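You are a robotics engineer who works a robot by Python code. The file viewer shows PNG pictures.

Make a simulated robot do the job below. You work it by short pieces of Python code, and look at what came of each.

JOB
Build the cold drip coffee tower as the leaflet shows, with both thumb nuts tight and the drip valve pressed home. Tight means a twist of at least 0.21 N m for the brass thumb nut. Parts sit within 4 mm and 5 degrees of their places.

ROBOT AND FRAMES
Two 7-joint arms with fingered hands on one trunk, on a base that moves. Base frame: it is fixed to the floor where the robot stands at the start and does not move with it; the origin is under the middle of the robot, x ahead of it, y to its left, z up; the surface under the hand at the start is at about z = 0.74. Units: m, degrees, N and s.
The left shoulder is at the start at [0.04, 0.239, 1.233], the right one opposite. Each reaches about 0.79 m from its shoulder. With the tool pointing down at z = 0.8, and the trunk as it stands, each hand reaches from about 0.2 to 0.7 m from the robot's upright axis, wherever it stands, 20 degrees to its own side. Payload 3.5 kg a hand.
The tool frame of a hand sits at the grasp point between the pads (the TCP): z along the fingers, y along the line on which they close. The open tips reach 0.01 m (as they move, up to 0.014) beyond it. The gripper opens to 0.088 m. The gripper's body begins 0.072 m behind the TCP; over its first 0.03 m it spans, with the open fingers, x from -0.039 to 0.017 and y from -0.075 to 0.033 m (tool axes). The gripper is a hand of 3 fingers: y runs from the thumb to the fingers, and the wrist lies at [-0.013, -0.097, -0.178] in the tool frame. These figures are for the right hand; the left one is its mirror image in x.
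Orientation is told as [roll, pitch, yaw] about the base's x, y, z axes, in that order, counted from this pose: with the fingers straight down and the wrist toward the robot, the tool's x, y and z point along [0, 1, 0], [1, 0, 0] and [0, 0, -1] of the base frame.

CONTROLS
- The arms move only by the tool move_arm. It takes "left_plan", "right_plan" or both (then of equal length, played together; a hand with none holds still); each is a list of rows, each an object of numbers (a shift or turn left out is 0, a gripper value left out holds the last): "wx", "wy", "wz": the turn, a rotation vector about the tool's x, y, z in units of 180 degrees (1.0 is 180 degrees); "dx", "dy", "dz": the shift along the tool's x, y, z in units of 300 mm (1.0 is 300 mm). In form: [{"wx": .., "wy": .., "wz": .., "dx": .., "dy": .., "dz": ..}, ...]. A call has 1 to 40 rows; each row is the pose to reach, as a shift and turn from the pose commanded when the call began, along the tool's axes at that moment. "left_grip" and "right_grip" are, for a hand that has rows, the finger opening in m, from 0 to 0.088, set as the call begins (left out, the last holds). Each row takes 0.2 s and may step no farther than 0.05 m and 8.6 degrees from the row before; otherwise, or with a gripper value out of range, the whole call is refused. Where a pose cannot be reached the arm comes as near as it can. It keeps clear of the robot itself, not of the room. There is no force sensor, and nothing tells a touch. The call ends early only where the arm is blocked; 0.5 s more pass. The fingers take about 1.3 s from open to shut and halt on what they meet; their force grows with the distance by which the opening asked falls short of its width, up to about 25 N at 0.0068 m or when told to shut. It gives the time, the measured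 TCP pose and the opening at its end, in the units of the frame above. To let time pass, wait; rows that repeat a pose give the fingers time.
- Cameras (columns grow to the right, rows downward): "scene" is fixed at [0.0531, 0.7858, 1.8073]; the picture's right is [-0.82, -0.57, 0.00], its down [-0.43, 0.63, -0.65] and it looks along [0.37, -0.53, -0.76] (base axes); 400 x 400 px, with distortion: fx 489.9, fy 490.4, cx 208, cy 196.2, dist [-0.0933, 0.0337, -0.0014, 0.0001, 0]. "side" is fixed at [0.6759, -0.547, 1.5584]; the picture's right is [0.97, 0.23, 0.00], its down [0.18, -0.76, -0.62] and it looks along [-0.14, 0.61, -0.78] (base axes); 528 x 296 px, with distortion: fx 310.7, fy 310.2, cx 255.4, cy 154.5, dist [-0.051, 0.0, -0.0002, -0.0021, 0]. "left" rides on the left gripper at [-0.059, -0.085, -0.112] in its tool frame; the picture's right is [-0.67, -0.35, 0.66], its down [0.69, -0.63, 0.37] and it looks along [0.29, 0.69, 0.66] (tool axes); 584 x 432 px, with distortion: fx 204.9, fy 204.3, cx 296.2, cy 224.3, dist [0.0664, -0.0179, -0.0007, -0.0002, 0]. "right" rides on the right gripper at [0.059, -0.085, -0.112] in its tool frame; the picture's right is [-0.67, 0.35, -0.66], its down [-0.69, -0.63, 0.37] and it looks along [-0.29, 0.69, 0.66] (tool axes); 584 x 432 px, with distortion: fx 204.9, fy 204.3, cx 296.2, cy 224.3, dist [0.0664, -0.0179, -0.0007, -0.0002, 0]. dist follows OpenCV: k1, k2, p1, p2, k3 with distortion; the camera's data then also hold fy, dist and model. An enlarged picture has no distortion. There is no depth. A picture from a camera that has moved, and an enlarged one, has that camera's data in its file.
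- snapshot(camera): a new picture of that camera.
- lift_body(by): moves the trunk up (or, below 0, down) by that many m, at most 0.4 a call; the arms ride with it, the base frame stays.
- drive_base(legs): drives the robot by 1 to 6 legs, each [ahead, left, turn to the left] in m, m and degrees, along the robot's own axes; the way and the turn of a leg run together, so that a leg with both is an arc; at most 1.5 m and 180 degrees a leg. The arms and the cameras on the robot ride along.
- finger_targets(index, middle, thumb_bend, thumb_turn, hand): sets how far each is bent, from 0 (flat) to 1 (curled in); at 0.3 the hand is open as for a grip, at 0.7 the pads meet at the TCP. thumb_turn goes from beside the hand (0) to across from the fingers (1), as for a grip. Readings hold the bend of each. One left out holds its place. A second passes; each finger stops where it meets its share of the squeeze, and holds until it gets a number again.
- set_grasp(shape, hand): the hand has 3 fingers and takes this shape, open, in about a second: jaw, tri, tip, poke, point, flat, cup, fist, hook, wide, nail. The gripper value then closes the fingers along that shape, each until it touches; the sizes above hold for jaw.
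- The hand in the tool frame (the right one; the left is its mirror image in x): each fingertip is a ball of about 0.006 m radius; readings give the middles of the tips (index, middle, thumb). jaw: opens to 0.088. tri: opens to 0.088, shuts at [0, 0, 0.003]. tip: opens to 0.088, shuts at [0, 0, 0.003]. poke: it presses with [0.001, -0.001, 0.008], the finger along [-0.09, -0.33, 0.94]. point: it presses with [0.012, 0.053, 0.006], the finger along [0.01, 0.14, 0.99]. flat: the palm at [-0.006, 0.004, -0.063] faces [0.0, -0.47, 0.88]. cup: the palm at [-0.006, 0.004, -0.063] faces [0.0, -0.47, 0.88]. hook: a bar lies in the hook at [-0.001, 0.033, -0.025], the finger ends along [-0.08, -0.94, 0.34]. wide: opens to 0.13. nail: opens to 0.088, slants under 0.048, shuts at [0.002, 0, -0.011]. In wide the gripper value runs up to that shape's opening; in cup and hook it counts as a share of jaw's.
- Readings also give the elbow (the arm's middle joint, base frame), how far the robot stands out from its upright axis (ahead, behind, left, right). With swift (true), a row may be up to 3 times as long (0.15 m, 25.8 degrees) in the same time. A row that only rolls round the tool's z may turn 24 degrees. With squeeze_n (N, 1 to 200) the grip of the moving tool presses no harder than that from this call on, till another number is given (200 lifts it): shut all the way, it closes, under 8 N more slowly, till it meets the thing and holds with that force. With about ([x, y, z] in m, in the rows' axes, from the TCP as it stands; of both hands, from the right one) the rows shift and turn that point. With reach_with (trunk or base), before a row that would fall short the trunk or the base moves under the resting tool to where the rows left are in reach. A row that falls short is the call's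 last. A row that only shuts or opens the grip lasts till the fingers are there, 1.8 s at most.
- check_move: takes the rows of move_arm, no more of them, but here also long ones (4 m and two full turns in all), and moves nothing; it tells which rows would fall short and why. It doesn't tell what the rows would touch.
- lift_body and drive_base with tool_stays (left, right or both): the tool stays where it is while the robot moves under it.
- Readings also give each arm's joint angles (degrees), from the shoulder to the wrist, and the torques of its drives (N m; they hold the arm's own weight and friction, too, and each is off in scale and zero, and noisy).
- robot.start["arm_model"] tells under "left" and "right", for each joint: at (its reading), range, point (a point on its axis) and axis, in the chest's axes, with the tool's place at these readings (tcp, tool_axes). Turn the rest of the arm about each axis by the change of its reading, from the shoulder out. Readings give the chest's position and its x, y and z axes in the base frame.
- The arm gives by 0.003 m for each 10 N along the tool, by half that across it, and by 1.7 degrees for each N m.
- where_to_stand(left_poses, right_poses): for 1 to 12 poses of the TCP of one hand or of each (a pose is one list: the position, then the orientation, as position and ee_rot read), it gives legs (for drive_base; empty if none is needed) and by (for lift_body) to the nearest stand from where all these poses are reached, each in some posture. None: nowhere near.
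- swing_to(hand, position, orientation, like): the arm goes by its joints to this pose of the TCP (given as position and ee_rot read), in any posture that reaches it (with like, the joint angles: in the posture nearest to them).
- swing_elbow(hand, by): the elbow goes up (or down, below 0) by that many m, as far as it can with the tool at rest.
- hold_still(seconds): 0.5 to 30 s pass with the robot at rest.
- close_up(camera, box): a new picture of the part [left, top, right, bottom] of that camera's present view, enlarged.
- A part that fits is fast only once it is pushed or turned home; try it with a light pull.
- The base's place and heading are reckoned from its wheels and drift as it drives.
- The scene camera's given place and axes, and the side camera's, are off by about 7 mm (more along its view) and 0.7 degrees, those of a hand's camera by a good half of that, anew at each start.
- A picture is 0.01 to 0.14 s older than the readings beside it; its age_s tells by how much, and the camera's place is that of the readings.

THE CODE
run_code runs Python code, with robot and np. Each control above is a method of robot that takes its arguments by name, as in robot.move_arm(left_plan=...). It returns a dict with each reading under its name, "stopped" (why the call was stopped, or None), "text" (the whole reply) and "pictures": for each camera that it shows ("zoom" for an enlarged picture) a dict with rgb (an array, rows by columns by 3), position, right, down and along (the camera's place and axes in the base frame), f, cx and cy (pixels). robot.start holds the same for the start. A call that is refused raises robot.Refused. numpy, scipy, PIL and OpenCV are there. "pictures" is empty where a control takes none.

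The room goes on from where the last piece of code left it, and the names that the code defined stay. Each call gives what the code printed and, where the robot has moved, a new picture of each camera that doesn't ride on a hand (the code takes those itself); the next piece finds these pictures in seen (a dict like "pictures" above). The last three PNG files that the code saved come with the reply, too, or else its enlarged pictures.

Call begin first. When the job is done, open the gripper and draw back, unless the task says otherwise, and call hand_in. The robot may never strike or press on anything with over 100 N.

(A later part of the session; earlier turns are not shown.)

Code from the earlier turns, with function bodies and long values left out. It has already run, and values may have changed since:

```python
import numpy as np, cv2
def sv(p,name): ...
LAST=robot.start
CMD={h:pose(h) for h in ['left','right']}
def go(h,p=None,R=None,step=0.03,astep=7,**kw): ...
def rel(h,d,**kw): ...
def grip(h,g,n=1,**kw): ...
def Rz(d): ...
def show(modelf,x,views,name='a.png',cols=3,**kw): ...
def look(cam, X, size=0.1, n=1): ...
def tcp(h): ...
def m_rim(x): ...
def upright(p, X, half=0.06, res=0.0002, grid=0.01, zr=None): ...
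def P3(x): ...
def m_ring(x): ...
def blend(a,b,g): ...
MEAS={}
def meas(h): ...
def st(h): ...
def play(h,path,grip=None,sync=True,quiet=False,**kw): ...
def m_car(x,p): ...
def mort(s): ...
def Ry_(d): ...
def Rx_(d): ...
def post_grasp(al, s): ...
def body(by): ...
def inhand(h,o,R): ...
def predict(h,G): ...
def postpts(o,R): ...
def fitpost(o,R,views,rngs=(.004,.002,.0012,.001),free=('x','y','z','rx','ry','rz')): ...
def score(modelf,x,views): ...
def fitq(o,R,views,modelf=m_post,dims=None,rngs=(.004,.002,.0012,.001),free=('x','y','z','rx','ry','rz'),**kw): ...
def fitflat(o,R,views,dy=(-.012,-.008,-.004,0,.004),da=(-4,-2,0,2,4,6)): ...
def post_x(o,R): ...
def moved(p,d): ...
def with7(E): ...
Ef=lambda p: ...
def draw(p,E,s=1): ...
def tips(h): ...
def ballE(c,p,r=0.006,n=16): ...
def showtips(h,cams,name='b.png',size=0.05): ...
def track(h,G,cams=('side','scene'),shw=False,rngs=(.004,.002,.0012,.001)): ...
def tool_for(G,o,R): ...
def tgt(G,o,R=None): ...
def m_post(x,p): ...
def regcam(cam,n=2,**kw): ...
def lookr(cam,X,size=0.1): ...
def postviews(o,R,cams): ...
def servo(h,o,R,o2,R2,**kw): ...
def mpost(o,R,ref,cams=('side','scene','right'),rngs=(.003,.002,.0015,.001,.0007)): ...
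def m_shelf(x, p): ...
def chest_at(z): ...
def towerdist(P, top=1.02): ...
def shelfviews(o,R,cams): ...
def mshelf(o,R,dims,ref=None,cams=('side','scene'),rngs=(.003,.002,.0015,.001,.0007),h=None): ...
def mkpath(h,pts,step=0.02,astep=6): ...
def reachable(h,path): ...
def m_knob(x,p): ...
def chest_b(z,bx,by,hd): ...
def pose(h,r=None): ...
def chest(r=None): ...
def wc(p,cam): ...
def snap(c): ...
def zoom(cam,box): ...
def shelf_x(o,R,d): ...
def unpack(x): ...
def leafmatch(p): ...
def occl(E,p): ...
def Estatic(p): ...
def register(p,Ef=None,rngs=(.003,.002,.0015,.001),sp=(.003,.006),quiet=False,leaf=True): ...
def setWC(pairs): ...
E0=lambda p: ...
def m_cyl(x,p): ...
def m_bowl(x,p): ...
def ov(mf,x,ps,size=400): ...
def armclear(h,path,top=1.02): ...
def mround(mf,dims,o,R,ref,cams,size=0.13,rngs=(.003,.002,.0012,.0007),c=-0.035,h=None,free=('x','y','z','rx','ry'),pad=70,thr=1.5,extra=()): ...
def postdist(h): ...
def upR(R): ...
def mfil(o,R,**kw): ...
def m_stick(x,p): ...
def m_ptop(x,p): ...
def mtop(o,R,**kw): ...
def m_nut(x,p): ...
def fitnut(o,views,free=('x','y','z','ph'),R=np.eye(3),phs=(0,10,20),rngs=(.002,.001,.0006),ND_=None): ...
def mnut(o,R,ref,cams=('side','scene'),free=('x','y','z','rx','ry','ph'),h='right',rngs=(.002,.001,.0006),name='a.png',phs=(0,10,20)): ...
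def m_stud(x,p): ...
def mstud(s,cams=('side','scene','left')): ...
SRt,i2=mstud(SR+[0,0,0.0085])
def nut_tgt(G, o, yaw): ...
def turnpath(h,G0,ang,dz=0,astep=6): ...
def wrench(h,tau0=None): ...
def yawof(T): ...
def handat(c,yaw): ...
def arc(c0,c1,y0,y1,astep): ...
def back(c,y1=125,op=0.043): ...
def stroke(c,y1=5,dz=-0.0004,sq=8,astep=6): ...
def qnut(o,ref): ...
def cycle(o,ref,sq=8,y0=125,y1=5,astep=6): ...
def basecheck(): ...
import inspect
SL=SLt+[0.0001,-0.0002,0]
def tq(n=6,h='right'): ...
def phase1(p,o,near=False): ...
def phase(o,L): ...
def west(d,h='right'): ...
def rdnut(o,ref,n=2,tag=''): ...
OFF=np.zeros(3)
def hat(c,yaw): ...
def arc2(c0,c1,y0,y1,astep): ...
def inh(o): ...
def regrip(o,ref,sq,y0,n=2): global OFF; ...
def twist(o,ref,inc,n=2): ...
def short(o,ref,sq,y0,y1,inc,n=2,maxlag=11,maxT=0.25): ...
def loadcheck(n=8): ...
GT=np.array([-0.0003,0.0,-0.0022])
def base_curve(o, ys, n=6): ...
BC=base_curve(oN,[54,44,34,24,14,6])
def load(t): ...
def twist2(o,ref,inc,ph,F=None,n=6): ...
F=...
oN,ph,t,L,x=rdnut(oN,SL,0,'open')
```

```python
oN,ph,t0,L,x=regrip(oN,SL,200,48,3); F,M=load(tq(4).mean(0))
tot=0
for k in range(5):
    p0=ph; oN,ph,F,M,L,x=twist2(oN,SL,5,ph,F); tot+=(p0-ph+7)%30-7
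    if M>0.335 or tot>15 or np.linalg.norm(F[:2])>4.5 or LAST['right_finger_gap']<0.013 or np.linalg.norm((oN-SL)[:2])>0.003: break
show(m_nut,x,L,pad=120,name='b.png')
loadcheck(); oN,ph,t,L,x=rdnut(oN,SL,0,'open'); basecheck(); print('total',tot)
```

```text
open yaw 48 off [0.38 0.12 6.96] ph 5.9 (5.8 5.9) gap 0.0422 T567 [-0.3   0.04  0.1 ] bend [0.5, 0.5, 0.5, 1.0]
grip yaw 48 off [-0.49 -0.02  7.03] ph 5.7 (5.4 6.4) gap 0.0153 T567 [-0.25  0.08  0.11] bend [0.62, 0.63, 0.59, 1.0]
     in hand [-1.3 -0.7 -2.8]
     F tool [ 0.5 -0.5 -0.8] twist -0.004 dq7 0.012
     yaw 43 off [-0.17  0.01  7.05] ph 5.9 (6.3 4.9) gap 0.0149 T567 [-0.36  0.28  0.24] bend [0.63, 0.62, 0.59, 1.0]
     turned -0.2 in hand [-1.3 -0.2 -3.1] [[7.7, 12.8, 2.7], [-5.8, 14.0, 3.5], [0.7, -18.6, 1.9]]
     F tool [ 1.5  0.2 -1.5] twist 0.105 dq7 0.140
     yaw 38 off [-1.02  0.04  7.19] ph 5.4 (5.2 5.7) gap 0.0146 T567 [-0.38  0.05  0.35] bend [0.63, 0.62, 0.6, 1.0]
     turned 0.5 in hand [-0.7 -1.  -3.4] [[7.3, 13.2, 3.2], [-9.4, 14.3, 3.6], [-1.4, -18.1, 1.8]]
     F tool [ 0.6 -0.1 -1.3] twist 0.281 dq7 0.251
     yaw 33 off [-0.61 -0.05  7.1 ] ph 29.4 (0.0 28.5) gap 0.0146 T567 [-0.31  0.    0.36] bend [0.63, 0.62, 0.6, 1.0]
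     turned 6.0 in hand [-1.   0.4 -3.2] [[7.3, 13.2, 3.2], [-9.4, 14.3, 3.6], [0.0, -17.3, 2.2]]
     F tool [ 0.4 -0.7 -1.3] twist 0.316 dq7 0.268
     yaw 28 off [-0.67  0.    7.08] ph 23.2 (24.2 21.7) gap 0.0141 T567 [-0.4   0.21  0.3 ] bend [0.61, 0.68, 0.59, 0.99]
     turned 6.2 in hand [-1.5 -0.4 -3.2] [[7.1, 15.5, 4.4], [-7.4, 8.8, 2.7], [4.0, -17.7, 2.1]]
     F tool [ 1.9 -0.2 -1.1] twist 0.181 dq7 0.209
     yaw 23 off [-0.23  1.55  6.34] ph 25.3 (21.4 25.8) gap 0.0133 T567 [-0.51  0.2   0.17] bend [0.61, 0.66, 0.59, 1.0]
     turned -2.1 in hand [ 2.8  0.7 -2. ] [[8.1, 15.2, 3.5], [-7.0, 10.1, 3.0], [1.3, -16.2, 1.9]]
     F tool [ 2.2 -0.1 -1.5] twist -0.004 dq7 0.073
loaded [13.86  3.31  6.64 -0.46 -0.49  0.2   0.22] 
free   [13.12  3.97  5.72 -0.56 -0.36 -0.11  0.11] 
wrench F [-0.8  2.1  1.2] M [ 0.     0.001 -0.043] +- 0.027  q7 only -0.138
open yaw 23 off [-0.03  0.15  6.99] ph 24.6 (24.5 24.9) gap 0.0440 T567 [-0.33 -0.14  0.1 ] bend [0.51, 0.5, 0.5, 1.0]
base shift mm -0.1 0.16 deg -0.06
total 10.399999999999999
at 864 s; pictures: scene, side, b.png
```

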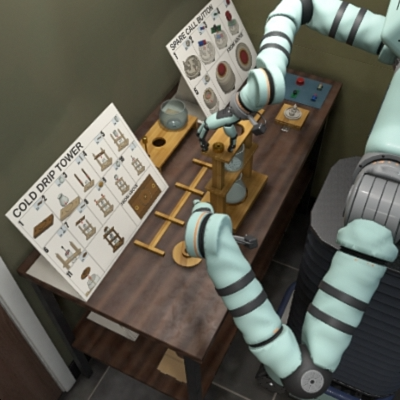

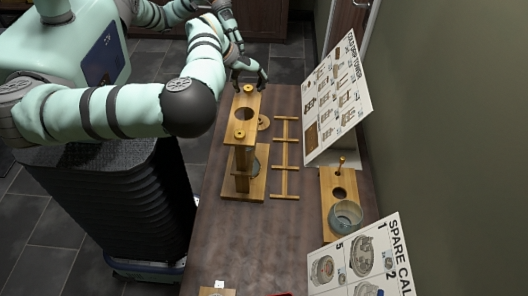

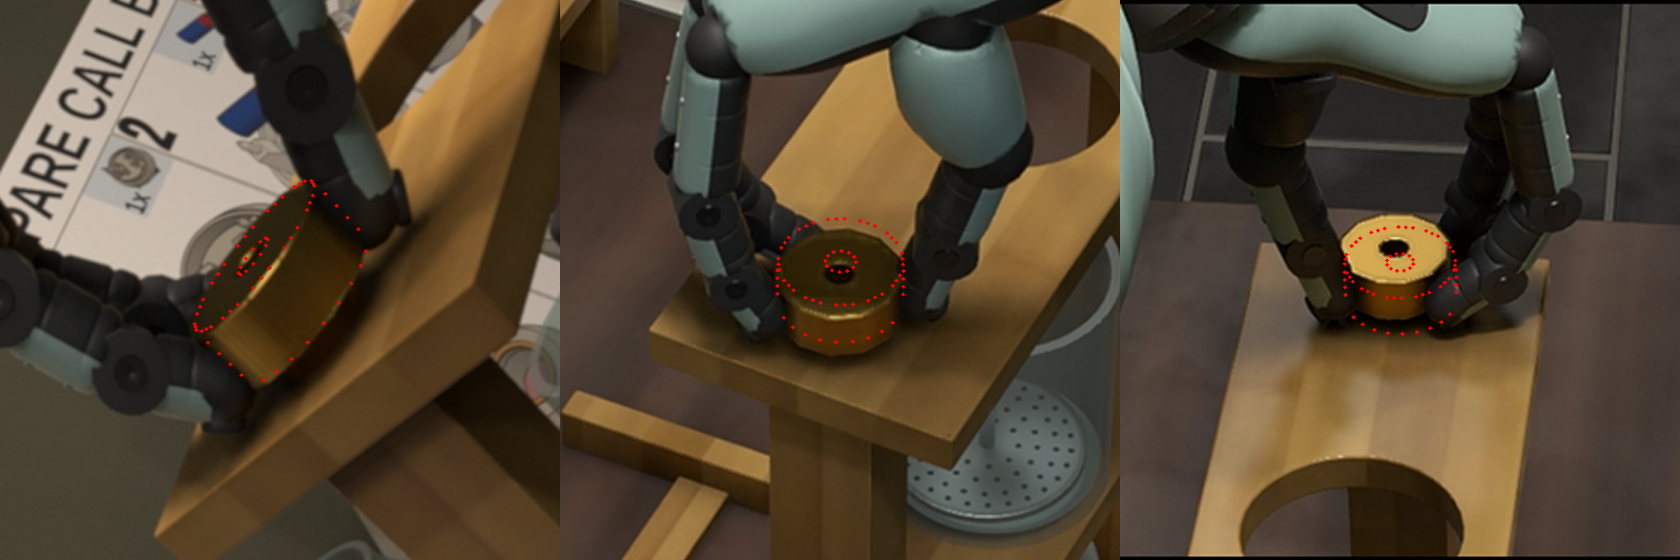

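```python
oNL=oN.copy(); phL=ph
rel('right',[0,0,0.035],step=0.012)
oN=SRt+[0.0002,0.0002,0.0072]
p_,T_=hat(oN,30)
path=mkpath('right',[(p_+[0,0,0.035],T_)]); print(reachable('right',path)); armclear('right',path,1.03)
play('right',path)
oN,ph,t,L,x=rdnut(oN,SRt,0,'above')
go('right',hat(oN,30)[0]+[0,0,0.012],T_,step=0.012); print(inh(oN))
go('right',hat(oN,30)[0],T_,step=0.006); print(inh(oN))
OFF=np.zeros(3)
BC=base_curve(oN,[54,44,34,24,14,6])
oN,ph,t,L,x=rdnut(oN,SRt,0,'open');show(m_nut,x,L,pad=120,name='b.png')
```

```text
right t 865.4 pos [0.5053 0.0921 1.0541] rot [-0.1 -0.2 23.2] gap 0.044 err [-2.3  0.9  0.4] [-0.02 -0.21  0.24] q [ 105   30  -77  110   94 -100  121] T [12.93, 3.25, 5.81, -1.18, -0.37, -0.12, 0.12]
True
model: least arm-axis distance to tower 0.159, worst ik 0.0000, elbow y -0.42..-0.26 [ 90.  65. -69. 133.  91. -88.  97.]
right t 867.7 pos [ 0.525  -0.077   1.0527] rot [ 0.3  0.  29.5] gap 0.044 err [-0.8 -0.8 -1.5] [ 0.22  0.17 -0.49] q [ 91  65 -70 133  91 -87  98] T [11.63, 2.6, 5.03, -1.12, -0.24, -0.1, 0.17]
above yaw 30 off [-0.15  0.33  7.21] ph 10.9 (11.2 10.9) gap 0.0440 T567 [-0.24 -0.1   0.17] bend [0.51, 0.5, 0.5, 1.0]
right t 869.1 pos [ 0.5265 -0.0758  1.0315] rot [ 0.2  0.2 30. ] gap 0.044 err [1.1 0.3 0.3] [ 0.07  0.32 -0.02] q [ 88  64 -71 133  86 -86  98] T [11.42, 3.07, 5.44, -0.69, -0.39, 0.04, 0.06]
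[-0.1 -1.  10.1]
right t 870.2 pos [ 0.5258 -0.0761  1.0179] rot [-0.3  0.4 29.9] gap 0.044 err [ 0.3 -0.  -1.3] [-0.45  0.15 -0.09] q [ 87  63 -72 133  84 -86  98] T [10.88, 4.37, 5.21, -0.23, -0.39, 0.06, 0.14]
[-0.1 -0.3 -3.5]
[[54.   11.09  3.86  5.38 -0.33 -0.17  0.17  0.1 ]
 [44.   11.13  3.88  5.29 -0.18 -0.26  0.12  0.09]
 [34.   11.24  3.73  5.27 -0.4  -0.3   0.05  0.1 ]
 [24.   11.28  3.47  5.12 -0.34 -0.35 -0.06  0.08]
 [14.   11.56  3.26  5.06 -0.43 -0.37 -0.12  0.1 ]
 [ 6.   11.76  3.2   5.02 -0.56 -0.38 -0.18  0.12]]
open yaw 6 off [-0.12  0.36  7.27] ph 10.6 (11.5 10.2) gap 0.0440 T567 [-0.34 -0.21  0.13] bend [0.51, 0.5, 0.5, 1.0]
at 896 s; pictures: scene, side, b.png
```

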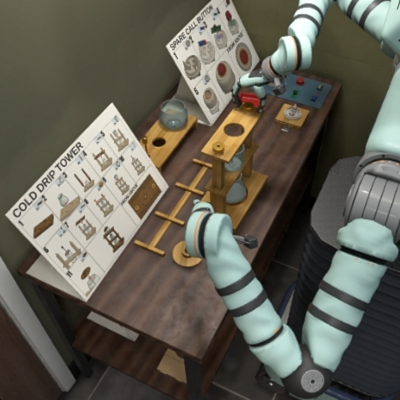

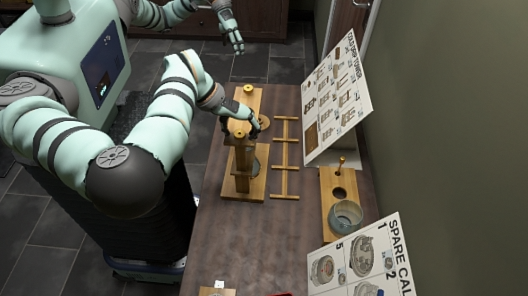

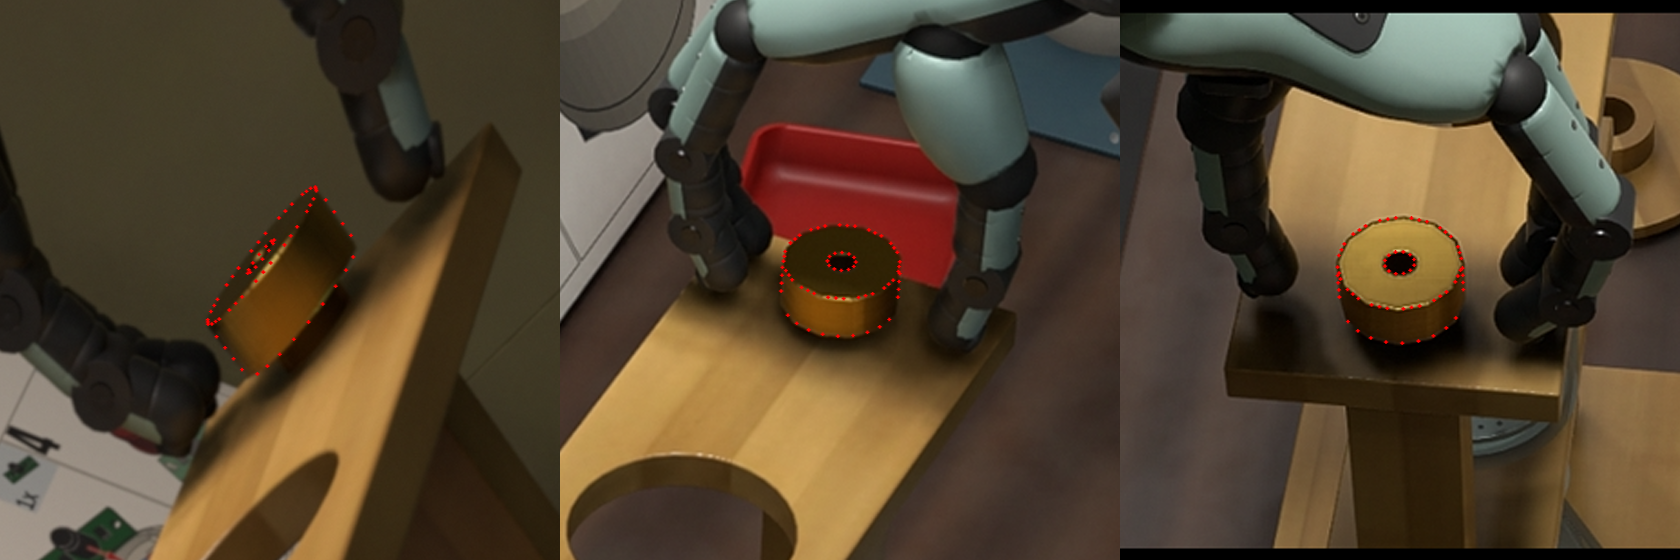

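```python
def tighten(o,ref,y0,nst,Mstop=0.32,totmax=60):
    o,ph,t0,L,x=regrip(o,ref,200,y0,3); F,M=load(tq(4).mean(0)); tot=0; Mx=0; b0=np.array(LAST['right_bend'])
    for k in range(nst):
        p0=ph; o,ph,F,M,L,x=twist2(o,ref,5,ph,F); tot+=(p0-ph+7)%30-7; Mx=max(Mx,M)
        if M>Mstop or M<Mx-0.07 or tot>totmax or np.linalg.norm(F[:2])>4.0 or LAST['right_finger_gap']<0.013 or np.linalg.norm((o-ref)[:2])>0.003 or np.abs(np.array(LAST['right_bend'])-b0).max()>0.035: break
    show(m_nut,x,L,pad=120,name='b.png')
    loadcheck(); o,ph,t,L,x=rdnut(o,ref,0,'open'); basecheck(); print('total',round(tot,1),'max twist',round(Mx,3)); return o,ph
oN,ph=tighten(oN,SRt,42,7)
```

```text
open yaw 42 off [-0.18  0.28  7.09] ph 10.7 (11.7 10.4) gap 0.0440 T567 [-0.27  0.1   0.1 ] bend [0.51, 0.5, 0.5, 1.0]
grip yaw 42 off [0.04 0.27 7.14] ph 10.5 (10.8 10.4) gap 0.0179 T567 [-0.4  -0.06  0.1 ] bend [0.62, 0.61, 0.6, 1.0]
     in hand [-1.4  0.2 -1.9]
     F tool [-0.8 -0.1 -0.2] twist 0.034 dq7 0.001
     yaw 37 off [0.48 0.13 7.21] ph 11.1 (11.0 11.2) gap 0.0175 T567 [-0.3  -0.21  0.1 ] bend [0.63, 0.61, 0.6, 1.0]
     turned -0.6 in hand [-2.3 -0.4 -1.3] [[6.8, 13.6, 3.5], [-7.3, 15.5, 3.9], [1.1, -17.1, 2.4]]
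     F tool [-1.2 -0.2  1. ] twist 0.072 dq7 0.011
     yaw 32 off [0.08 0.05 7.1 ] ph 7.0 (6.9 7.0) gap 0.0175 T567 [-0.3  -0.33  0.12] bend [0.63, 0.61, 0.6, 1.0]
     turned 4.1 in hand [-3.3  0.1 -0.7] [[6.8, 13.6, 3.5], [-8.6, 16.6, 4.1], [1.5, -16.0, 2.8]]
     F tool [-1.8 -0.9 -0. ] twist 0.124 dq7 0.036
     yaw 27 off [ 1.04 -0.2   7.17] ph 1.7 (1.7 1.6) gap 0.0192 T567 [-0.3  -0.36  0.1 ] bend [0.64, 0.61, 0.6, 1.0]
     turned 5.3 in hand [-4.4  0.7 -1.2] [[6.0, 14.2, 1.8], [-6.8, 15.7, 3.4], [-1.1, -16.8, 3.0]]
     F tool [-1.9 -0.4  0.5] twist 0.094 dq7 0.009
     yaw 22 off [-0.12 -0.36  7.19] ph 1.8 (1.7 1.8) gap 0.0172 T567 [-0.27 -0.22  0.13] bend [0.64, 0.61, 0.6, 1.0]
     turned -0.1 in hand [-3.8  0.6 -1.6] [[6.3, 12.5, 2.5], [-5.0, 16.0, 3.0], [2.0, -17.0, 1.9]]
     F tool [-1.1 -0.8 -0.4] twist 0.098 dq7 0.040
     yaw 17 off [-0.37  0.16  7.27] ph 26.9 (27.7 26.7) gap 0.0175 T567 [-0.45 -0.32  0.17] bend [0.64, 0.61, 0.6, 1.0]
     turned 4.9 in hand [-3.1  0.1 -2.5] [[6.8, 12.5, 3.0], [-8.2, 14.9, 3.8], [1.1, -17.0, 2.0]]
     F tool [-1.1 -0.4 -1.6] twist 0.122 dq7 0.071
     yaw 12 off [-0.14 -0.86  7.27] ph 19.7 (19.6 19.8) gap 0.0167 T567 [-0.38 -0.54  0.09] bend [0.66, 0.6, 0.6, 1.0]
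     turned 7.2 in hand [-4.1  0.2 -1.3] [[7.2, 11.6, 2.0], [-5.4, 17.7, 3.9], [0.3, -17.0, 2.4]]
     F tool [-2.4  0.  -0.5] twist 0.067 dq7 -0.015
loaded [11.51  4.29  4.84 -0.87 -0.38 -0.57  0.03] 
free   [11.59  3.24  5.18 -0.47 -0.38 -0.15  0.11] 
wrench F [ 0.6 -2.5  0.3] M [-0.001  0.001 -0.003] +- 0.027  q7 only 0.091
open yaw 12 off [-0.29  0.14  7.22] ph 12.6 (12.5 12.7) gap 0.0431 T567 [-0.38 -0.17  0.09] bend [0.5, 0.5, 0.51, 1.0]
base shift mm -0.08 0.13 deg -0.07
total 20.8 max twist 0.124
at 937 s; pictures: scene, side, b.png
```

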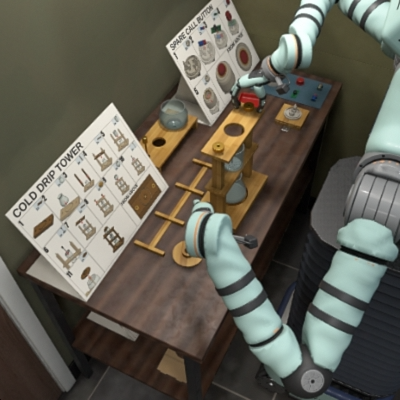

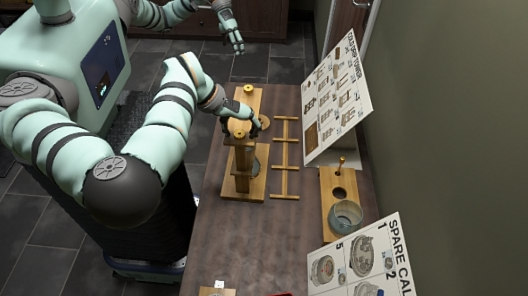

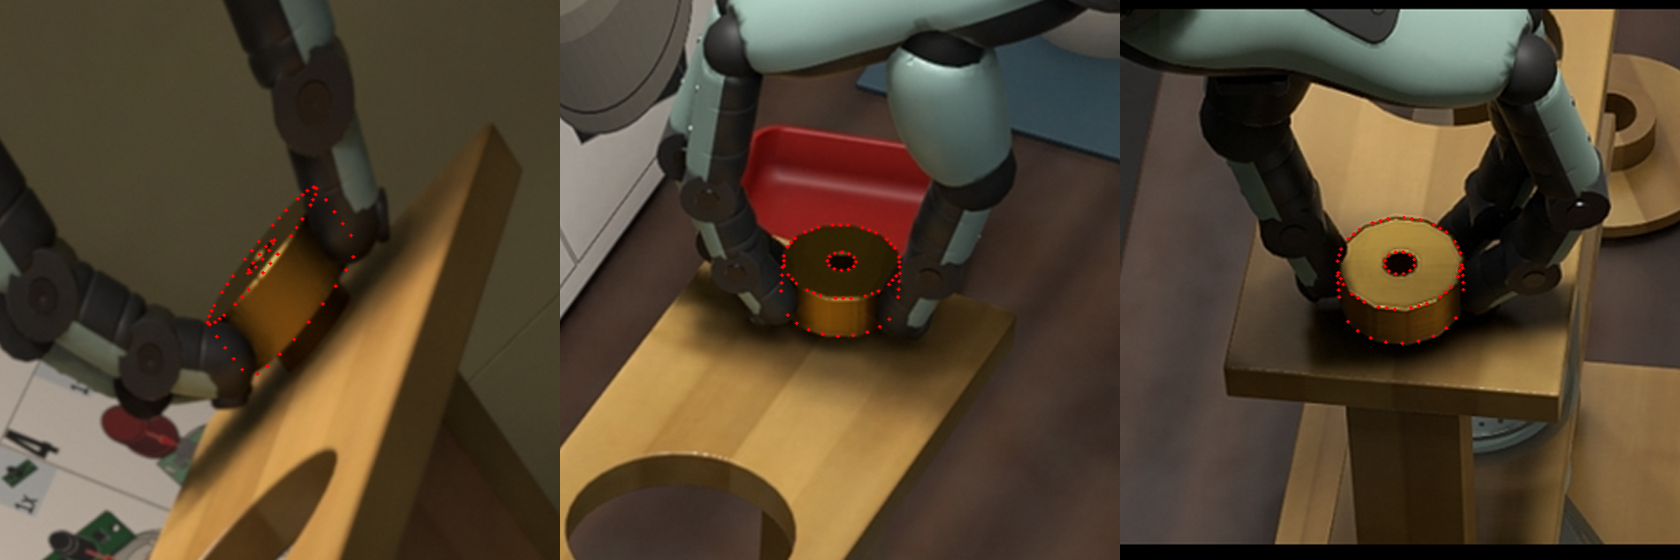

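```python
def inh_cam(o,ph):
    p=look('right',o+[0,0,-0.004],0.05)
    x=fitnut(o,[p],free=('x','y'),phs=(ph,),rngs=(.003,.002,.001,.0006))
    T=MEAS['right'][1]; return T.T@(P3(x)-MEAS['right'][0]),p,x
GT=np.array([0.0002,0.0,-0.0024])
grip('right',0.043,quiet=True)
c0=CMD['right'][0]+CMD['right'][1]@GT
play('right',arc2(c0,oN+OFF,yawof(CMD['right'][1]),42,8.4),sync=False); 
oN,ph,t0,L,x=rdnut(oN,SRt,0,'open')
g,p,xr=inh_cam(oN,ph); print('by pose',inh(oN),'by camera',(g*1000).round(1)); sv(draw(p,m_nut(xr,p)),'a.png')
```

```text
right t 938.4 pos [ 0.5249 -0.0762  1.0203] rot [ 0.1 -0.5 42.3] gap 0.0431 err [-0.8  0.6  1.3] [ 0.39 -0.29  0.26] q [ 83  66 -68 132  84 -76  79] T [11.26, 3.5, 4.86, -0.16, -0.23, 0.1, 0.12]
open yaw 42 off [-0.3   0.08  7.08] ph 13.0 (13.7 12.8) gap 0.0431 T567 [-0.23  0.1   0.12] bend [0.5, 0.5, 0.51, 1.0]
by pose [-0.7  0.1 -1. ] by camera [-0.9  1.2 -1. ]
at 938 s; pictures: scene, side, a.png
```

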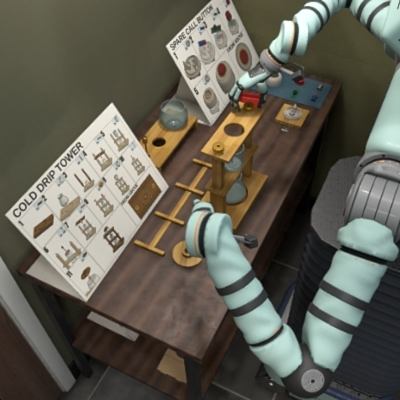

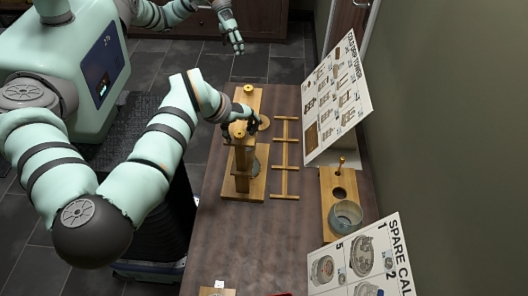

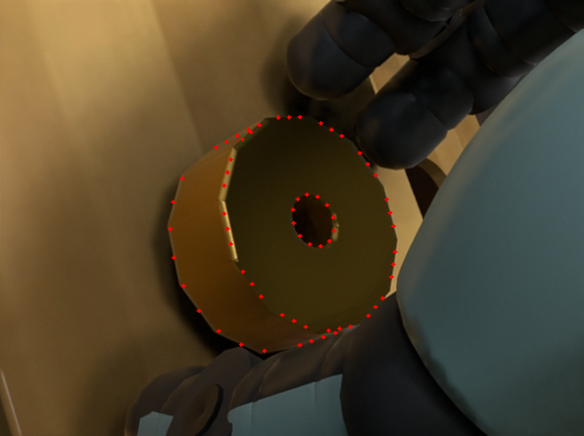

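```python
def centre(o,ph,ref):
    global OFF
    for k in range(3):
        g,p,xr=inh_cam(o,ph); g=0.5*(g+inh(o)/1000); e=g-GT
        print('     centring error',(e*1000).round(1))
        if abs(e[0])<0.0005 and abs(e[1])<0.001 and abs(e[2])<0.001: break
        go('right',CMD['right'][0]+0.7*(CMD['right'][1]@e),sync=False,quiet=True); meas('right')
    OFF=CMD['right'][0]+CMD['right'][1]@GT-o
def tighten(o,ref,y0,nst,Mstop=0.32,totmax=60):
    grip('right',0.043,quiet=True)
    c0=CMD['right'][0]+CMD['right'][1]@GT
    if abs(yawof(CMD['right'][1])-y0)>1: play('right',arc2(c0,o+OFF,yawof(CMD['right'][1]),y0,8.4),sync=False,quiet=True)
    meas('right'); o,ph,t0,L,x=rdnut(o,ref,0,'open'); centre(o,ph,ref)
    grip('right',0.0,squeeze_n=200,quiet=True); meas('right')
    o,ph,t,L,x=rdnut(o,ref,4,'grip'); print('     in hand',inh(o)); F,M=load(t); tot=0; Mx=0; b0=np.array(LAST['right_bend'])
    for k in range(nst):
        p0=ph; o,ph,F,M,L,x=twist2(o,ref,5,ph,None); tot+=(p0-ph+7)%30-7; Mx=max(Mx,M)
        if M>Mstop or M<Mx-0.07 or tot>totmax or np.linalg.norm(F[:2])>4.0 or LAST['right_finger_gap']<0.013 or np.linalg.norm((o-ref)[:2])>0.003 or np.abs(np.array(LAST['right_bend'])-b0).max()>0.035 or abs(inh(o)[0])>2.5: break
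    show(m_nut,x,L,pad=120,name='b.png')
    loadcheck(); o,ph,t,L,x=rdnut(o,ref,0,'open'); basecheck(); print('total',round(tot,1),'max twist',round(Mx,3)); return o,ph
oN,ph=tighten(oN,SRt,42,7)
```

```text
open yaw 42 off [-0.37  0.04  7.17] ph 12.7 (13.3 12.5) gap 0.0431 T567 [-0.28 -0.04  0.15] bend [0.5, 0.5, 0.51, 1.0]
     centring error [-0.6 -0.3  0.8]
     centring error [-1.   0.3 -0.6]
     centring error [-0.1  0.8  0.3]
grip yaw 42 off [-1.1   1.5   8.07] ph 12.2 (11.8 12.4) gap 0.0173 T567 [-0.33  0.32  0.14] bend [0.61, 0.64, 0.6, 1.0]
     in hand [ 2.1  0.5 -1.9]
     F tool [ 0.9  0.4 -1.7] twist 0.009 dq7 0.051
     yaw 37 off [-0.96  1.5   8.09] ph 12.3 (12.0 12.4) gap 0.0155 T567 [-0.29  0.33  0.2 ] bend [0.61, 0.63, 0.6, 1.0]
     turned -0.1 in hand [ 2.1 -0.6 -2.6] [[7.1, 15.6, 4.0], [-7.0, 12.5, 3.0], [-1.6, -16.9, 1.8]]
     F tool [ 1.3  0.2 -1.3] twist 0.079 dq7 0.117
     yaw 32 off [-1.61  1.63  8.25] ph 11.2 (11.0 11.3) gap 0.0153 T567 [-0.31  0.32  0.3 ] bend [0.61, 0.64, 0.6, 1.0]
     turned 1.1 in hand [ 3.3  0.4 -1.7] [[7.1, 15.6, 4.0], [-7.0, 12.5, 3.0], [0.3, -17.6, 3.1]]
     F tool [ 1.7  0.2 -1.3] twist 0.197 dq7 0.219
loaded [11.86  3.13  5.89 -0.11 -0.28  0.36  0.31] 
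free   [11.34  3.45  5.17 -0.17 -0.32  0.02  0.1 ] 
wrench F [-0.9  1.6  1.3] M [ 0.001  0.003 -0.179] +- 0.027  q7 only -0.264
open yaw 32 off [-0.62  0.14  7.14] ph 7.0 (6.6 7.2) gap 0.0432 T567 [-0.31  0.05  0.1 ] bend [0.5, 0.5, 0.51, 1.0]
base shift mm -0.09 0.14 deg -0.07
total 1.0 max twist 0.197
at 961 s; pictures: scene, side, b.png
```

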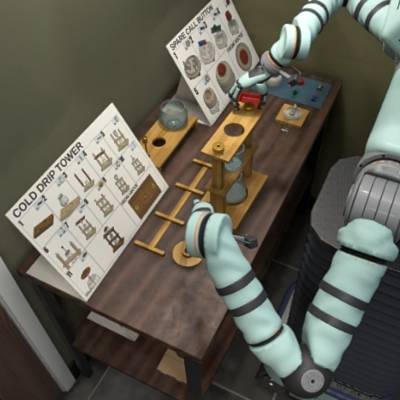

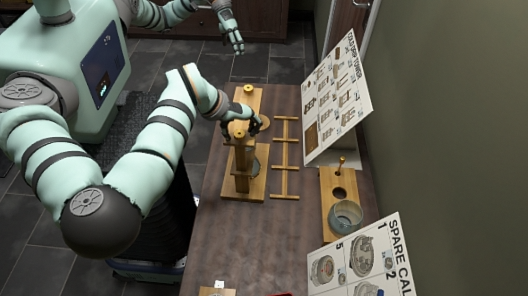

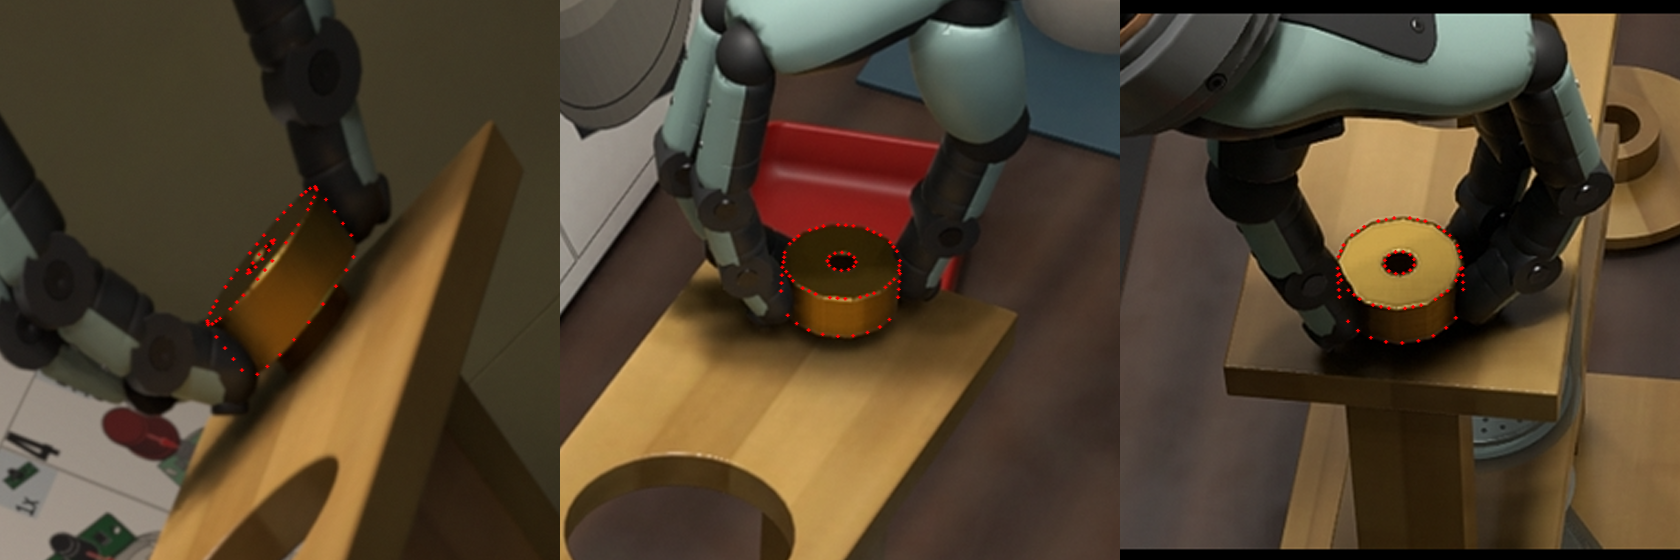

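```python
GT=np.array([-0.0006,0.0,-0.0024])
def tighten(o,ref,y0,nst,Mstop=0.32,totmax=60):
    global OFF
    grip('right',0.043,quiet=True)
    c0=CMD['right'][0]+CMD['right'][1]@GT
    if abs(yawof(CMD['right'][1])-y0)>1: play('right',arc2(c0,o+OFF,yawof(CMD['right'][1]),y0,8.4),sync=False,quiet=True)
    meas('right'); o0,ph0,t0,L,x=rdnut(o,ref,0,'open'); centre(o0,ph0,ref)
    for k in range(3):
        grip('right',0.0,squeeze_n=200,quiet=True); meas('right')
        o,ph,t,L,x=rdnut(o0,ref,4,'grip'); print('     in hand',inh(o)); F,M=load(t)
        dx=(MEAS['right'][1].T@(o-o0))[0]
        if abs(dx)<0.0008 or k==2: break
        grip('right',0.043,quiet=True); go('right',CMD['right'][0]+CMD['right'][1]@[np.sign(dx)*0.0007,0,0],sync=False,quiet=True)
    tot=0; Mx=0; b0=np.array(LAST['right_bend'])
    for k in range(nst):
        p0=ph; o,ph,F,M,L,x=twist2(o,ref,5,ph,None); tot+=(p0-ph+7)%30-7; Mx=max(Mx,M)
        if M>Mstop or M<Mx-0.07 or tot>totmax or np.linalg.norm(F[:2])>4.0 or LAST['right_finger_gap']<0.013 or np.linalg.norm((o-o0)[:2])>0.0025 or np.abs(np.array(LAST['right_bend'])-b0).max()>0.035: break
    show(m_nut,x,L,pad=120,name='b.png')
    loadcheck(); o,ph,t,L,x=rdnut(o,ref,0,'open'); basecheck(); print('turned in all',round((ph0-ph-tot+15)%30-15+tot,1),'max twist',round(Mx,3)); return o,ph
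oN,ph=tighten(oN,SRt,42,7)
```

```text
open yaw 42 off [-0.64  0.23  7.08] ph 7.0 (6.6 7.2) gap 0.0432 T567 [-0.29  0.17  0.12] bend [0.5, 0.5, 0.51, 1.0]
     centring error [1.  0.1 1. ]
     centring error [-0.4  0.4 -0.6]
grip yaw 42 off [-0.94 -0.04  7.16] ph 6.4 (7.7 5.9) gap 0.0160 T567 [-0.41  0.03  0.07] bend [0.62, 0.62, 0.6, 1.0]
     in hand [-1.1 -0.5 -3.4]
     F tool [-0.5  0.3 -0.7] twist -0.013 dq7 -0.017
     yaw 37 off [ 0.32 -0.1   7.19] ph 5.2 (6.6 4.7) gap 0.0157 T567 [-0.45 -0.29  0.05] bend [0.64, 0.61, 0.6, 1.0]
     turned 1.2 in hand [-0.8  0.3 -3. ] [[7.8, 12.6, 3.2], [-5.5, 16.1, 2.7], [2.1, -17.0, 2.1]]
     F tool [-1.9 -0.8 -1.4] twist 0.019 dq7 -0.039
     yaw 32 off [ 1.21 -2.27  7.23] ph 6.8 (6.5 6.9) gap 0.0158 T567 [-0.5  -0.43  0.03] bend [0.64, 0.61, 0.6, 1.0]
     turned -1.6 in hand [-4.3  0.1 -2.6] [[7.0, 11.7, 2.9], [-6.8, 16.2, 3.1], [-0.7, -16.9, 2.1]]
     F tool [-2.5 -1.  -2.1] twist 0.016 dq7 -0.057
loaded [11.73  4.79  5.58 -0.78 -0.5  -0.4   0.1 ] 
free   [11.19  3.58  5.26 -0.19 -0.34  0.02  0.1 ] 
wrench F [ 0.4 -2.5  1.9] M [-0.     0.002 -0.079] +- 0.027  q7 only 0.002
open yaw 32 off [-0.32  0.03  7.13] ph 6.1 (5.7 6.3) gap 0.0437 T567 [-0.31  0.02  0.11] bend [0.5, 0.5, 0.5, 1.0]
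base shift mm -0.08 0.12 deg -0.07
turned in all 0.9 max twist 0.019
at 984 s; pictures: scene, side, b.png
```

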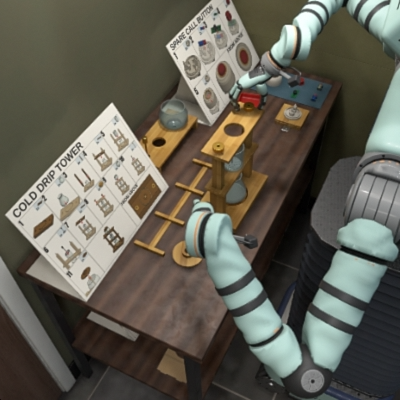

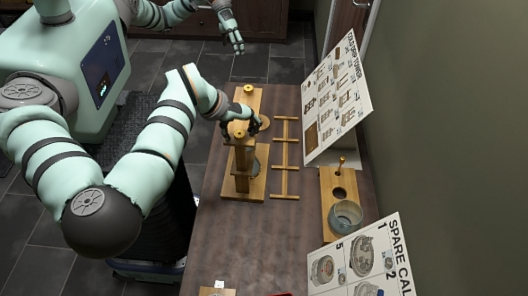

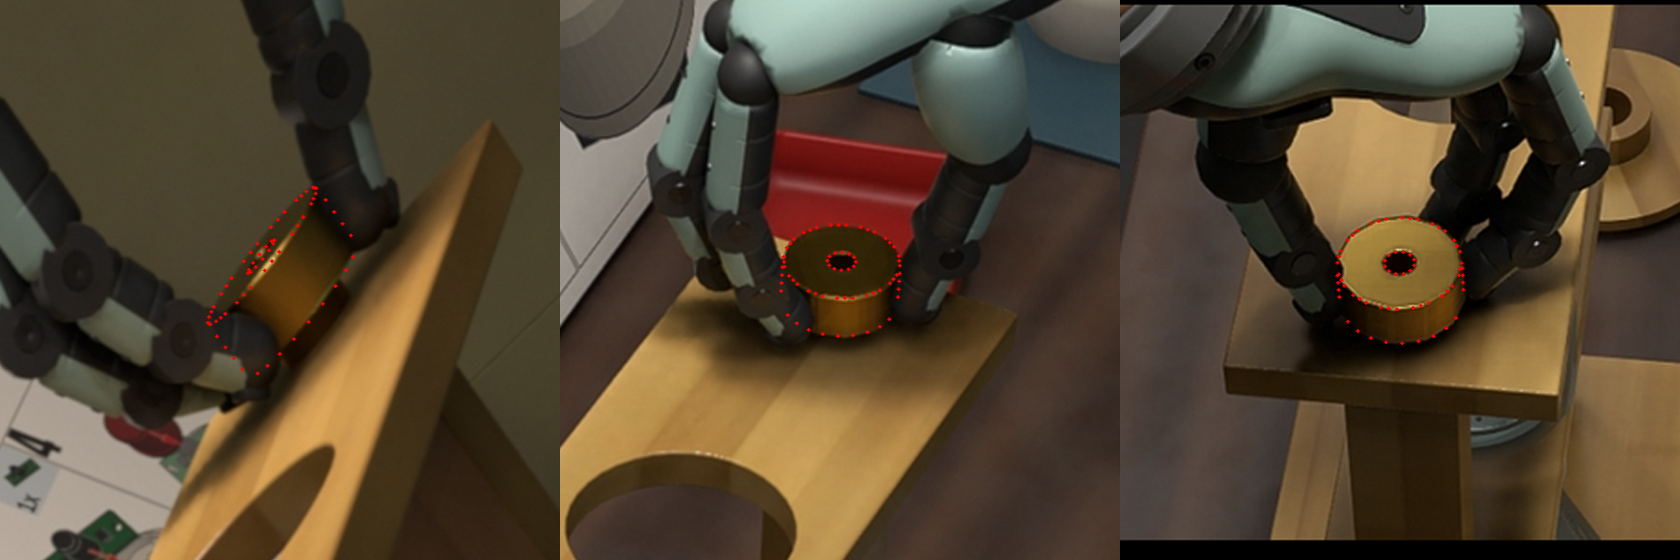

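```python
GT=np.array([-0.0004,0.0,-0.0024])
def ystart(ph,rel=14.5):
    y=(ph+rel)%30+30
    return y-30 if y>56 else y
oN,ph=tighten(oN,SRt,ystart(ph),8)
```

```text
open yaw 51 off [-0.42  0.05  7.11] ph 6.5 (6.6 6.5) gap 0.0437 T567 [-0.26  0.22  0.13] bend [0.5, 0.5, 0.5, 1.0]
     centring error [-1.1 -0.5 -0.5]
     centring error [-0.  -0.3  0.2]
grip yaw 51 off [-0.52 -0.02  7.06] ph 6.3 (8.0 5.9) gap 0.0166 T567 [-0.24  0.16  0.1 ] bend [0.62, 0.63, 0.59, 1.0]
     in hand [ 0.  -0.2 -2.2]
     F tool [-0.1  0.1 -0.4] twist -0.005 dq7 -0.003
     yaw 46 off [0.33 0.02 7.15] ph 6.0 (7.4 5.5) gap 0.0169 T567 [-0.41 -0.05  0.14] bend [0.62, 0.63, 0.6, 1.0]
     turned 0.3 in hand [-0.2  0.7 -1.8] [[7.7, 15.3, 3.2], [-8.6, 13.9, 2.9], [-1.1, -17.8, 1.3]]
     F tool [-1.1 -0.5 -1.7] twist 0.096 dq7 0.051
     yaw 41 off [ 0.64 -0.44  7.16] ph 2.5 (1.9 2.7) gap 0.0166 T567 [-0.47 -0.35  0.2 ] bend [0.62, 0.62, 0.6, 1.0]
     turned 3.5 in hand [-2.   0.2 -2.4] [[7.7, 15.3, 3.2], [-9.2, 13.7, 3.4], [-0.5, -16.6, 2.1]]
     F tool [-2.3 -1.3 -2.3] twist 0.219 dq7 0.109
     yaw 36 off [-0.56  0.16  7.2 ] ph 25.5 (24.8 25.6) gap 0.0159 T567 [-0.38  0.16  0.23] bend [0.62, 0.63, 0.59, 1.0]
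     turned 7.0 in hand [ 0.9 -0.7 -2.2] [[9.0, 13.9, 2.8], [-7.4, 14.5, 3.1], [0.8, -17.7, 2.4]]
     F tool [ 0.6 -0.1 -2. ] twist 0.137 dq7 0.140
loaded [11.75  3.21  5.7  -0.15 -0.3   0.27  0.21] 
free   [11.18  3.71  5.27 -0.23 -0.31  0.04  0.1 ] 
wrench F [-0.5  1.1  0.9] M [-0.001  0.001 -0.074] +- 0.027  q7 only -0.131
open yaw 36 off [-0.69  0.08  7.12] ph 25.9 (25.3 26.1) gap 0.0421 T567 [-0.33  0.04  0.07] bend [0.51, 0.5, 0.51, 1.0]
base shift mm -0.08 0.11 deg -0.07
turned in all 10.6 max twist 0.219
at 1011 s; pictures: scene, side, b.png
```

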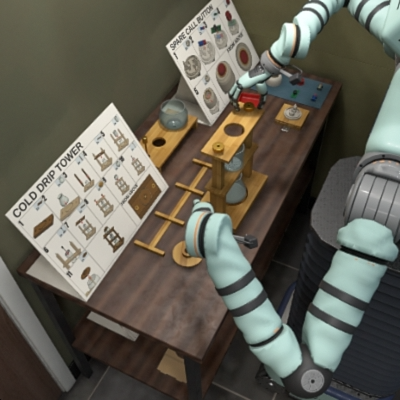

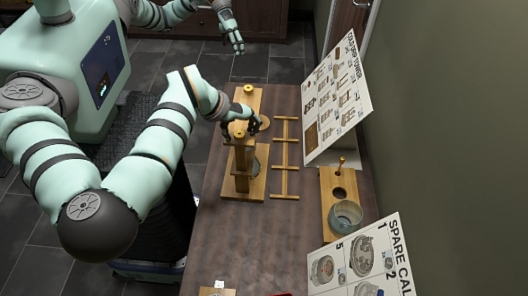

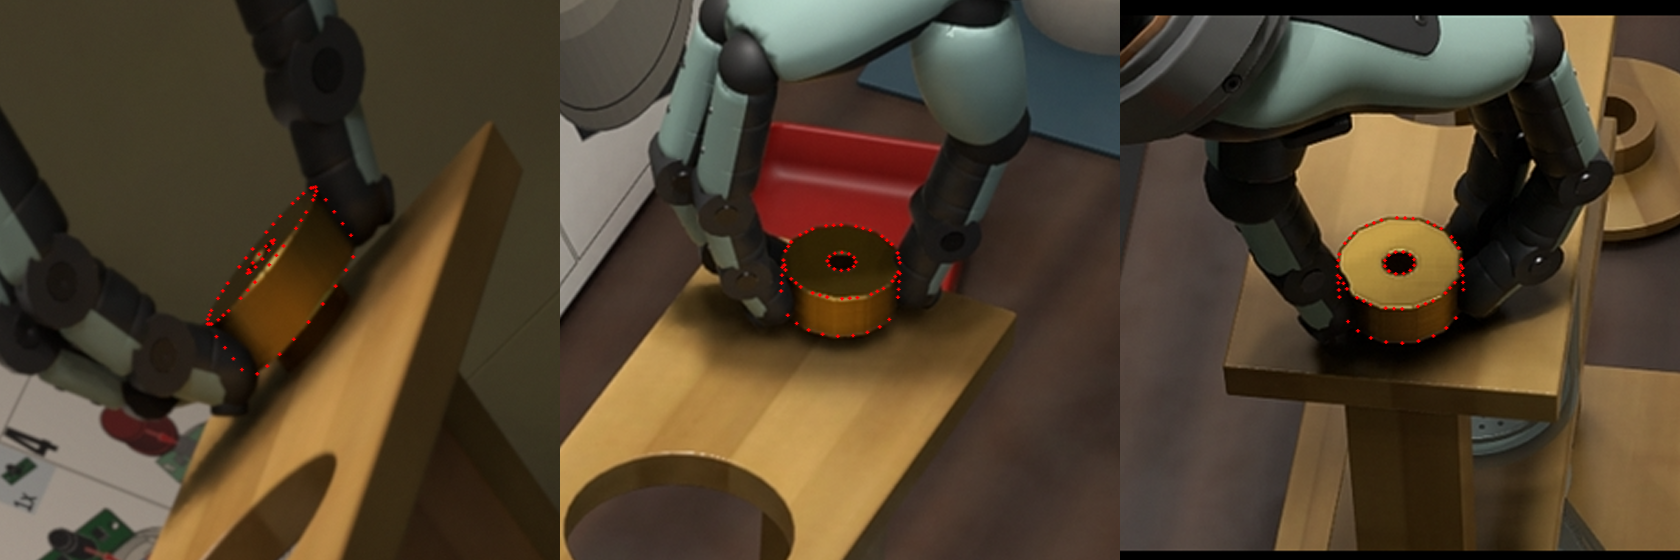

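```python
src=inspect.getsource(tighten).replace('M<Mx-0.07','M<Mx-0.13'); exec(src)
y0=ystart(ph); print(y0)
oN,ph=tighten(oN,SRt,y0,7)
```

```text
40.4
open yaw 40 off [-0.61  0.16  7.13] ph 26.2 (26.5 26.1) gap 0.0421 T567 [-0.33  0.02  0.15] bend [0.51, 0.5, 0.51, 1.0]
     centring error [0.6 1.1 1.2]
     centring error [0.4 0.7 0.9]
grip yaw 40 off [-1.01 -0.05  7.21] ph 25.8 (26.9 25.4) gap 0.0173 T567 [-0.23  0.16  0.12] bend [0.61, 0.63, 0.6, 1.0]
     in hand [ 0.4 -2.1 -2.6]
     F tool [0.5 0.  0.1] twist 0.019 dq7 0.028
     yaw 35 off [-0.21  0.13  7.14] ph 25.2 (26.0 24.9) gap 0.0158 T567 [-0.39  0.26  0.21] bend [0.62, 0.63, 0.6, 1.0]
     turned 0.6 in hand [ 0.8 -0.3 -2.4] [[8.4, 14.6, 4.3], [-6.9, 14.1, 3.5], [0.0, -17.4, 2.1]]
     F tool [ 1.2  1.2 -0.3] twist 0.092 dq7 0.123
     yaw 30 off [-0.3   0.38  7.12] ph 23.5 (22.0 24.0) gap 0.0159 T567 [-0.34  0.1   0.27] bend [0.62, 0.63, 0.6, 1.0]
     turned 1.7 in hand [-0.2  0.5 -2.7] [[8.4, 14.6, 4.3], [-9.6, 14.0, 2.7], [0.4, -16.6, 1.8]]
     F tool [0.8 1.1 1.2] twist 0.203 dq7 0.186
     yaw 25 off [-0.39  0.24  7.11] ph 17.6 (16.8 17.9) gap 0.0155 T567 [-0.32 -0.08  0.29] bend [0.62, 0.63, 0.6, 1.0]
     turned 5.9 in hand [-0.6 -0.  -2.6] [[6.8, 13.4, 3.9], [-9.4, 14.2, 2.8], [-1.2, -16.9, 1.8]]
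     F tool [0.  0.6 1.2] twist 0.258 dq7 0.203
     yaw 20 off [-0.05  0.25  7.13] ph 14.1 (14.5 13.9) gap 0.0148 T567 [-0.32  0.03  0.32] bend [0.64, 0.63, 0.6, 1.0]
     turned 3.5 in hand [-0.2  0.6 -3. ] [[12.2, 12.4, 2.4], [-8.7, 14.0, 2.6], [-0.4, -17.3, 2.5]]
     F tool [0.8 0.4 0.7] twist 0.254 dq7 0.224
     yaw 15 off [-0.4   0.32  7.17] ph 11.5 (11.8 11.4) gap 0.0167 T567 [-0.23  0.35  0.33] bend [0.61, 0.65, 0.6, 0.99]
     turned 2.6 in hand [-0.5 -1.1 -2.5] [[3.5, 15.9, 4.5], [-7.6, 13.0, 2.3], [2.9, -17.7, 3.3]]
     F tool [2.7 0.1 1.3] twist 0.208 dq7 0.236
     yaw 10 off [-0.14  1.39  7.73] ph 2.6 (3.7 2.2) gap 0.0155 T567 [-0.28  0.51  0.16] bend [0.61, 0.63, 0.6, 1.0]
     turned 8.9 in hand [ 1.9 -1.4 -3.6] [[7.6, 14.9, 3.7], [-7.1, 12.8, 2.8], [-0.6, -17.6, 2.0]]
     F tool [3.9 0.2 2.1] twist -0.061 dq7 0.052
loaded [11.05  1.56  5.17  0.09 -0.3   0.53  0.14] 
free   [11.61  3.21  5.   -0.46 -0.36 -0.16  0.1 ] 
wrench F [-0.5  4.1 -2.1] M [ 0.002 -0.001  0.091] +- 0.027  q7 only -0.046
open yaw 10 off [-0.08  0.29  7.1 ] ph 3.0 (2.7 3.1) gap 0.0433 T567 [-0.39 -0.14  0.14] bend [0.51, 0.5, 0.51, 1.0]
base shift mm -0.08 0.15 deg -0.08
turned in all 23.2 max twist 0.258
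at 1049 s; pictures: scene, side, b.png
```

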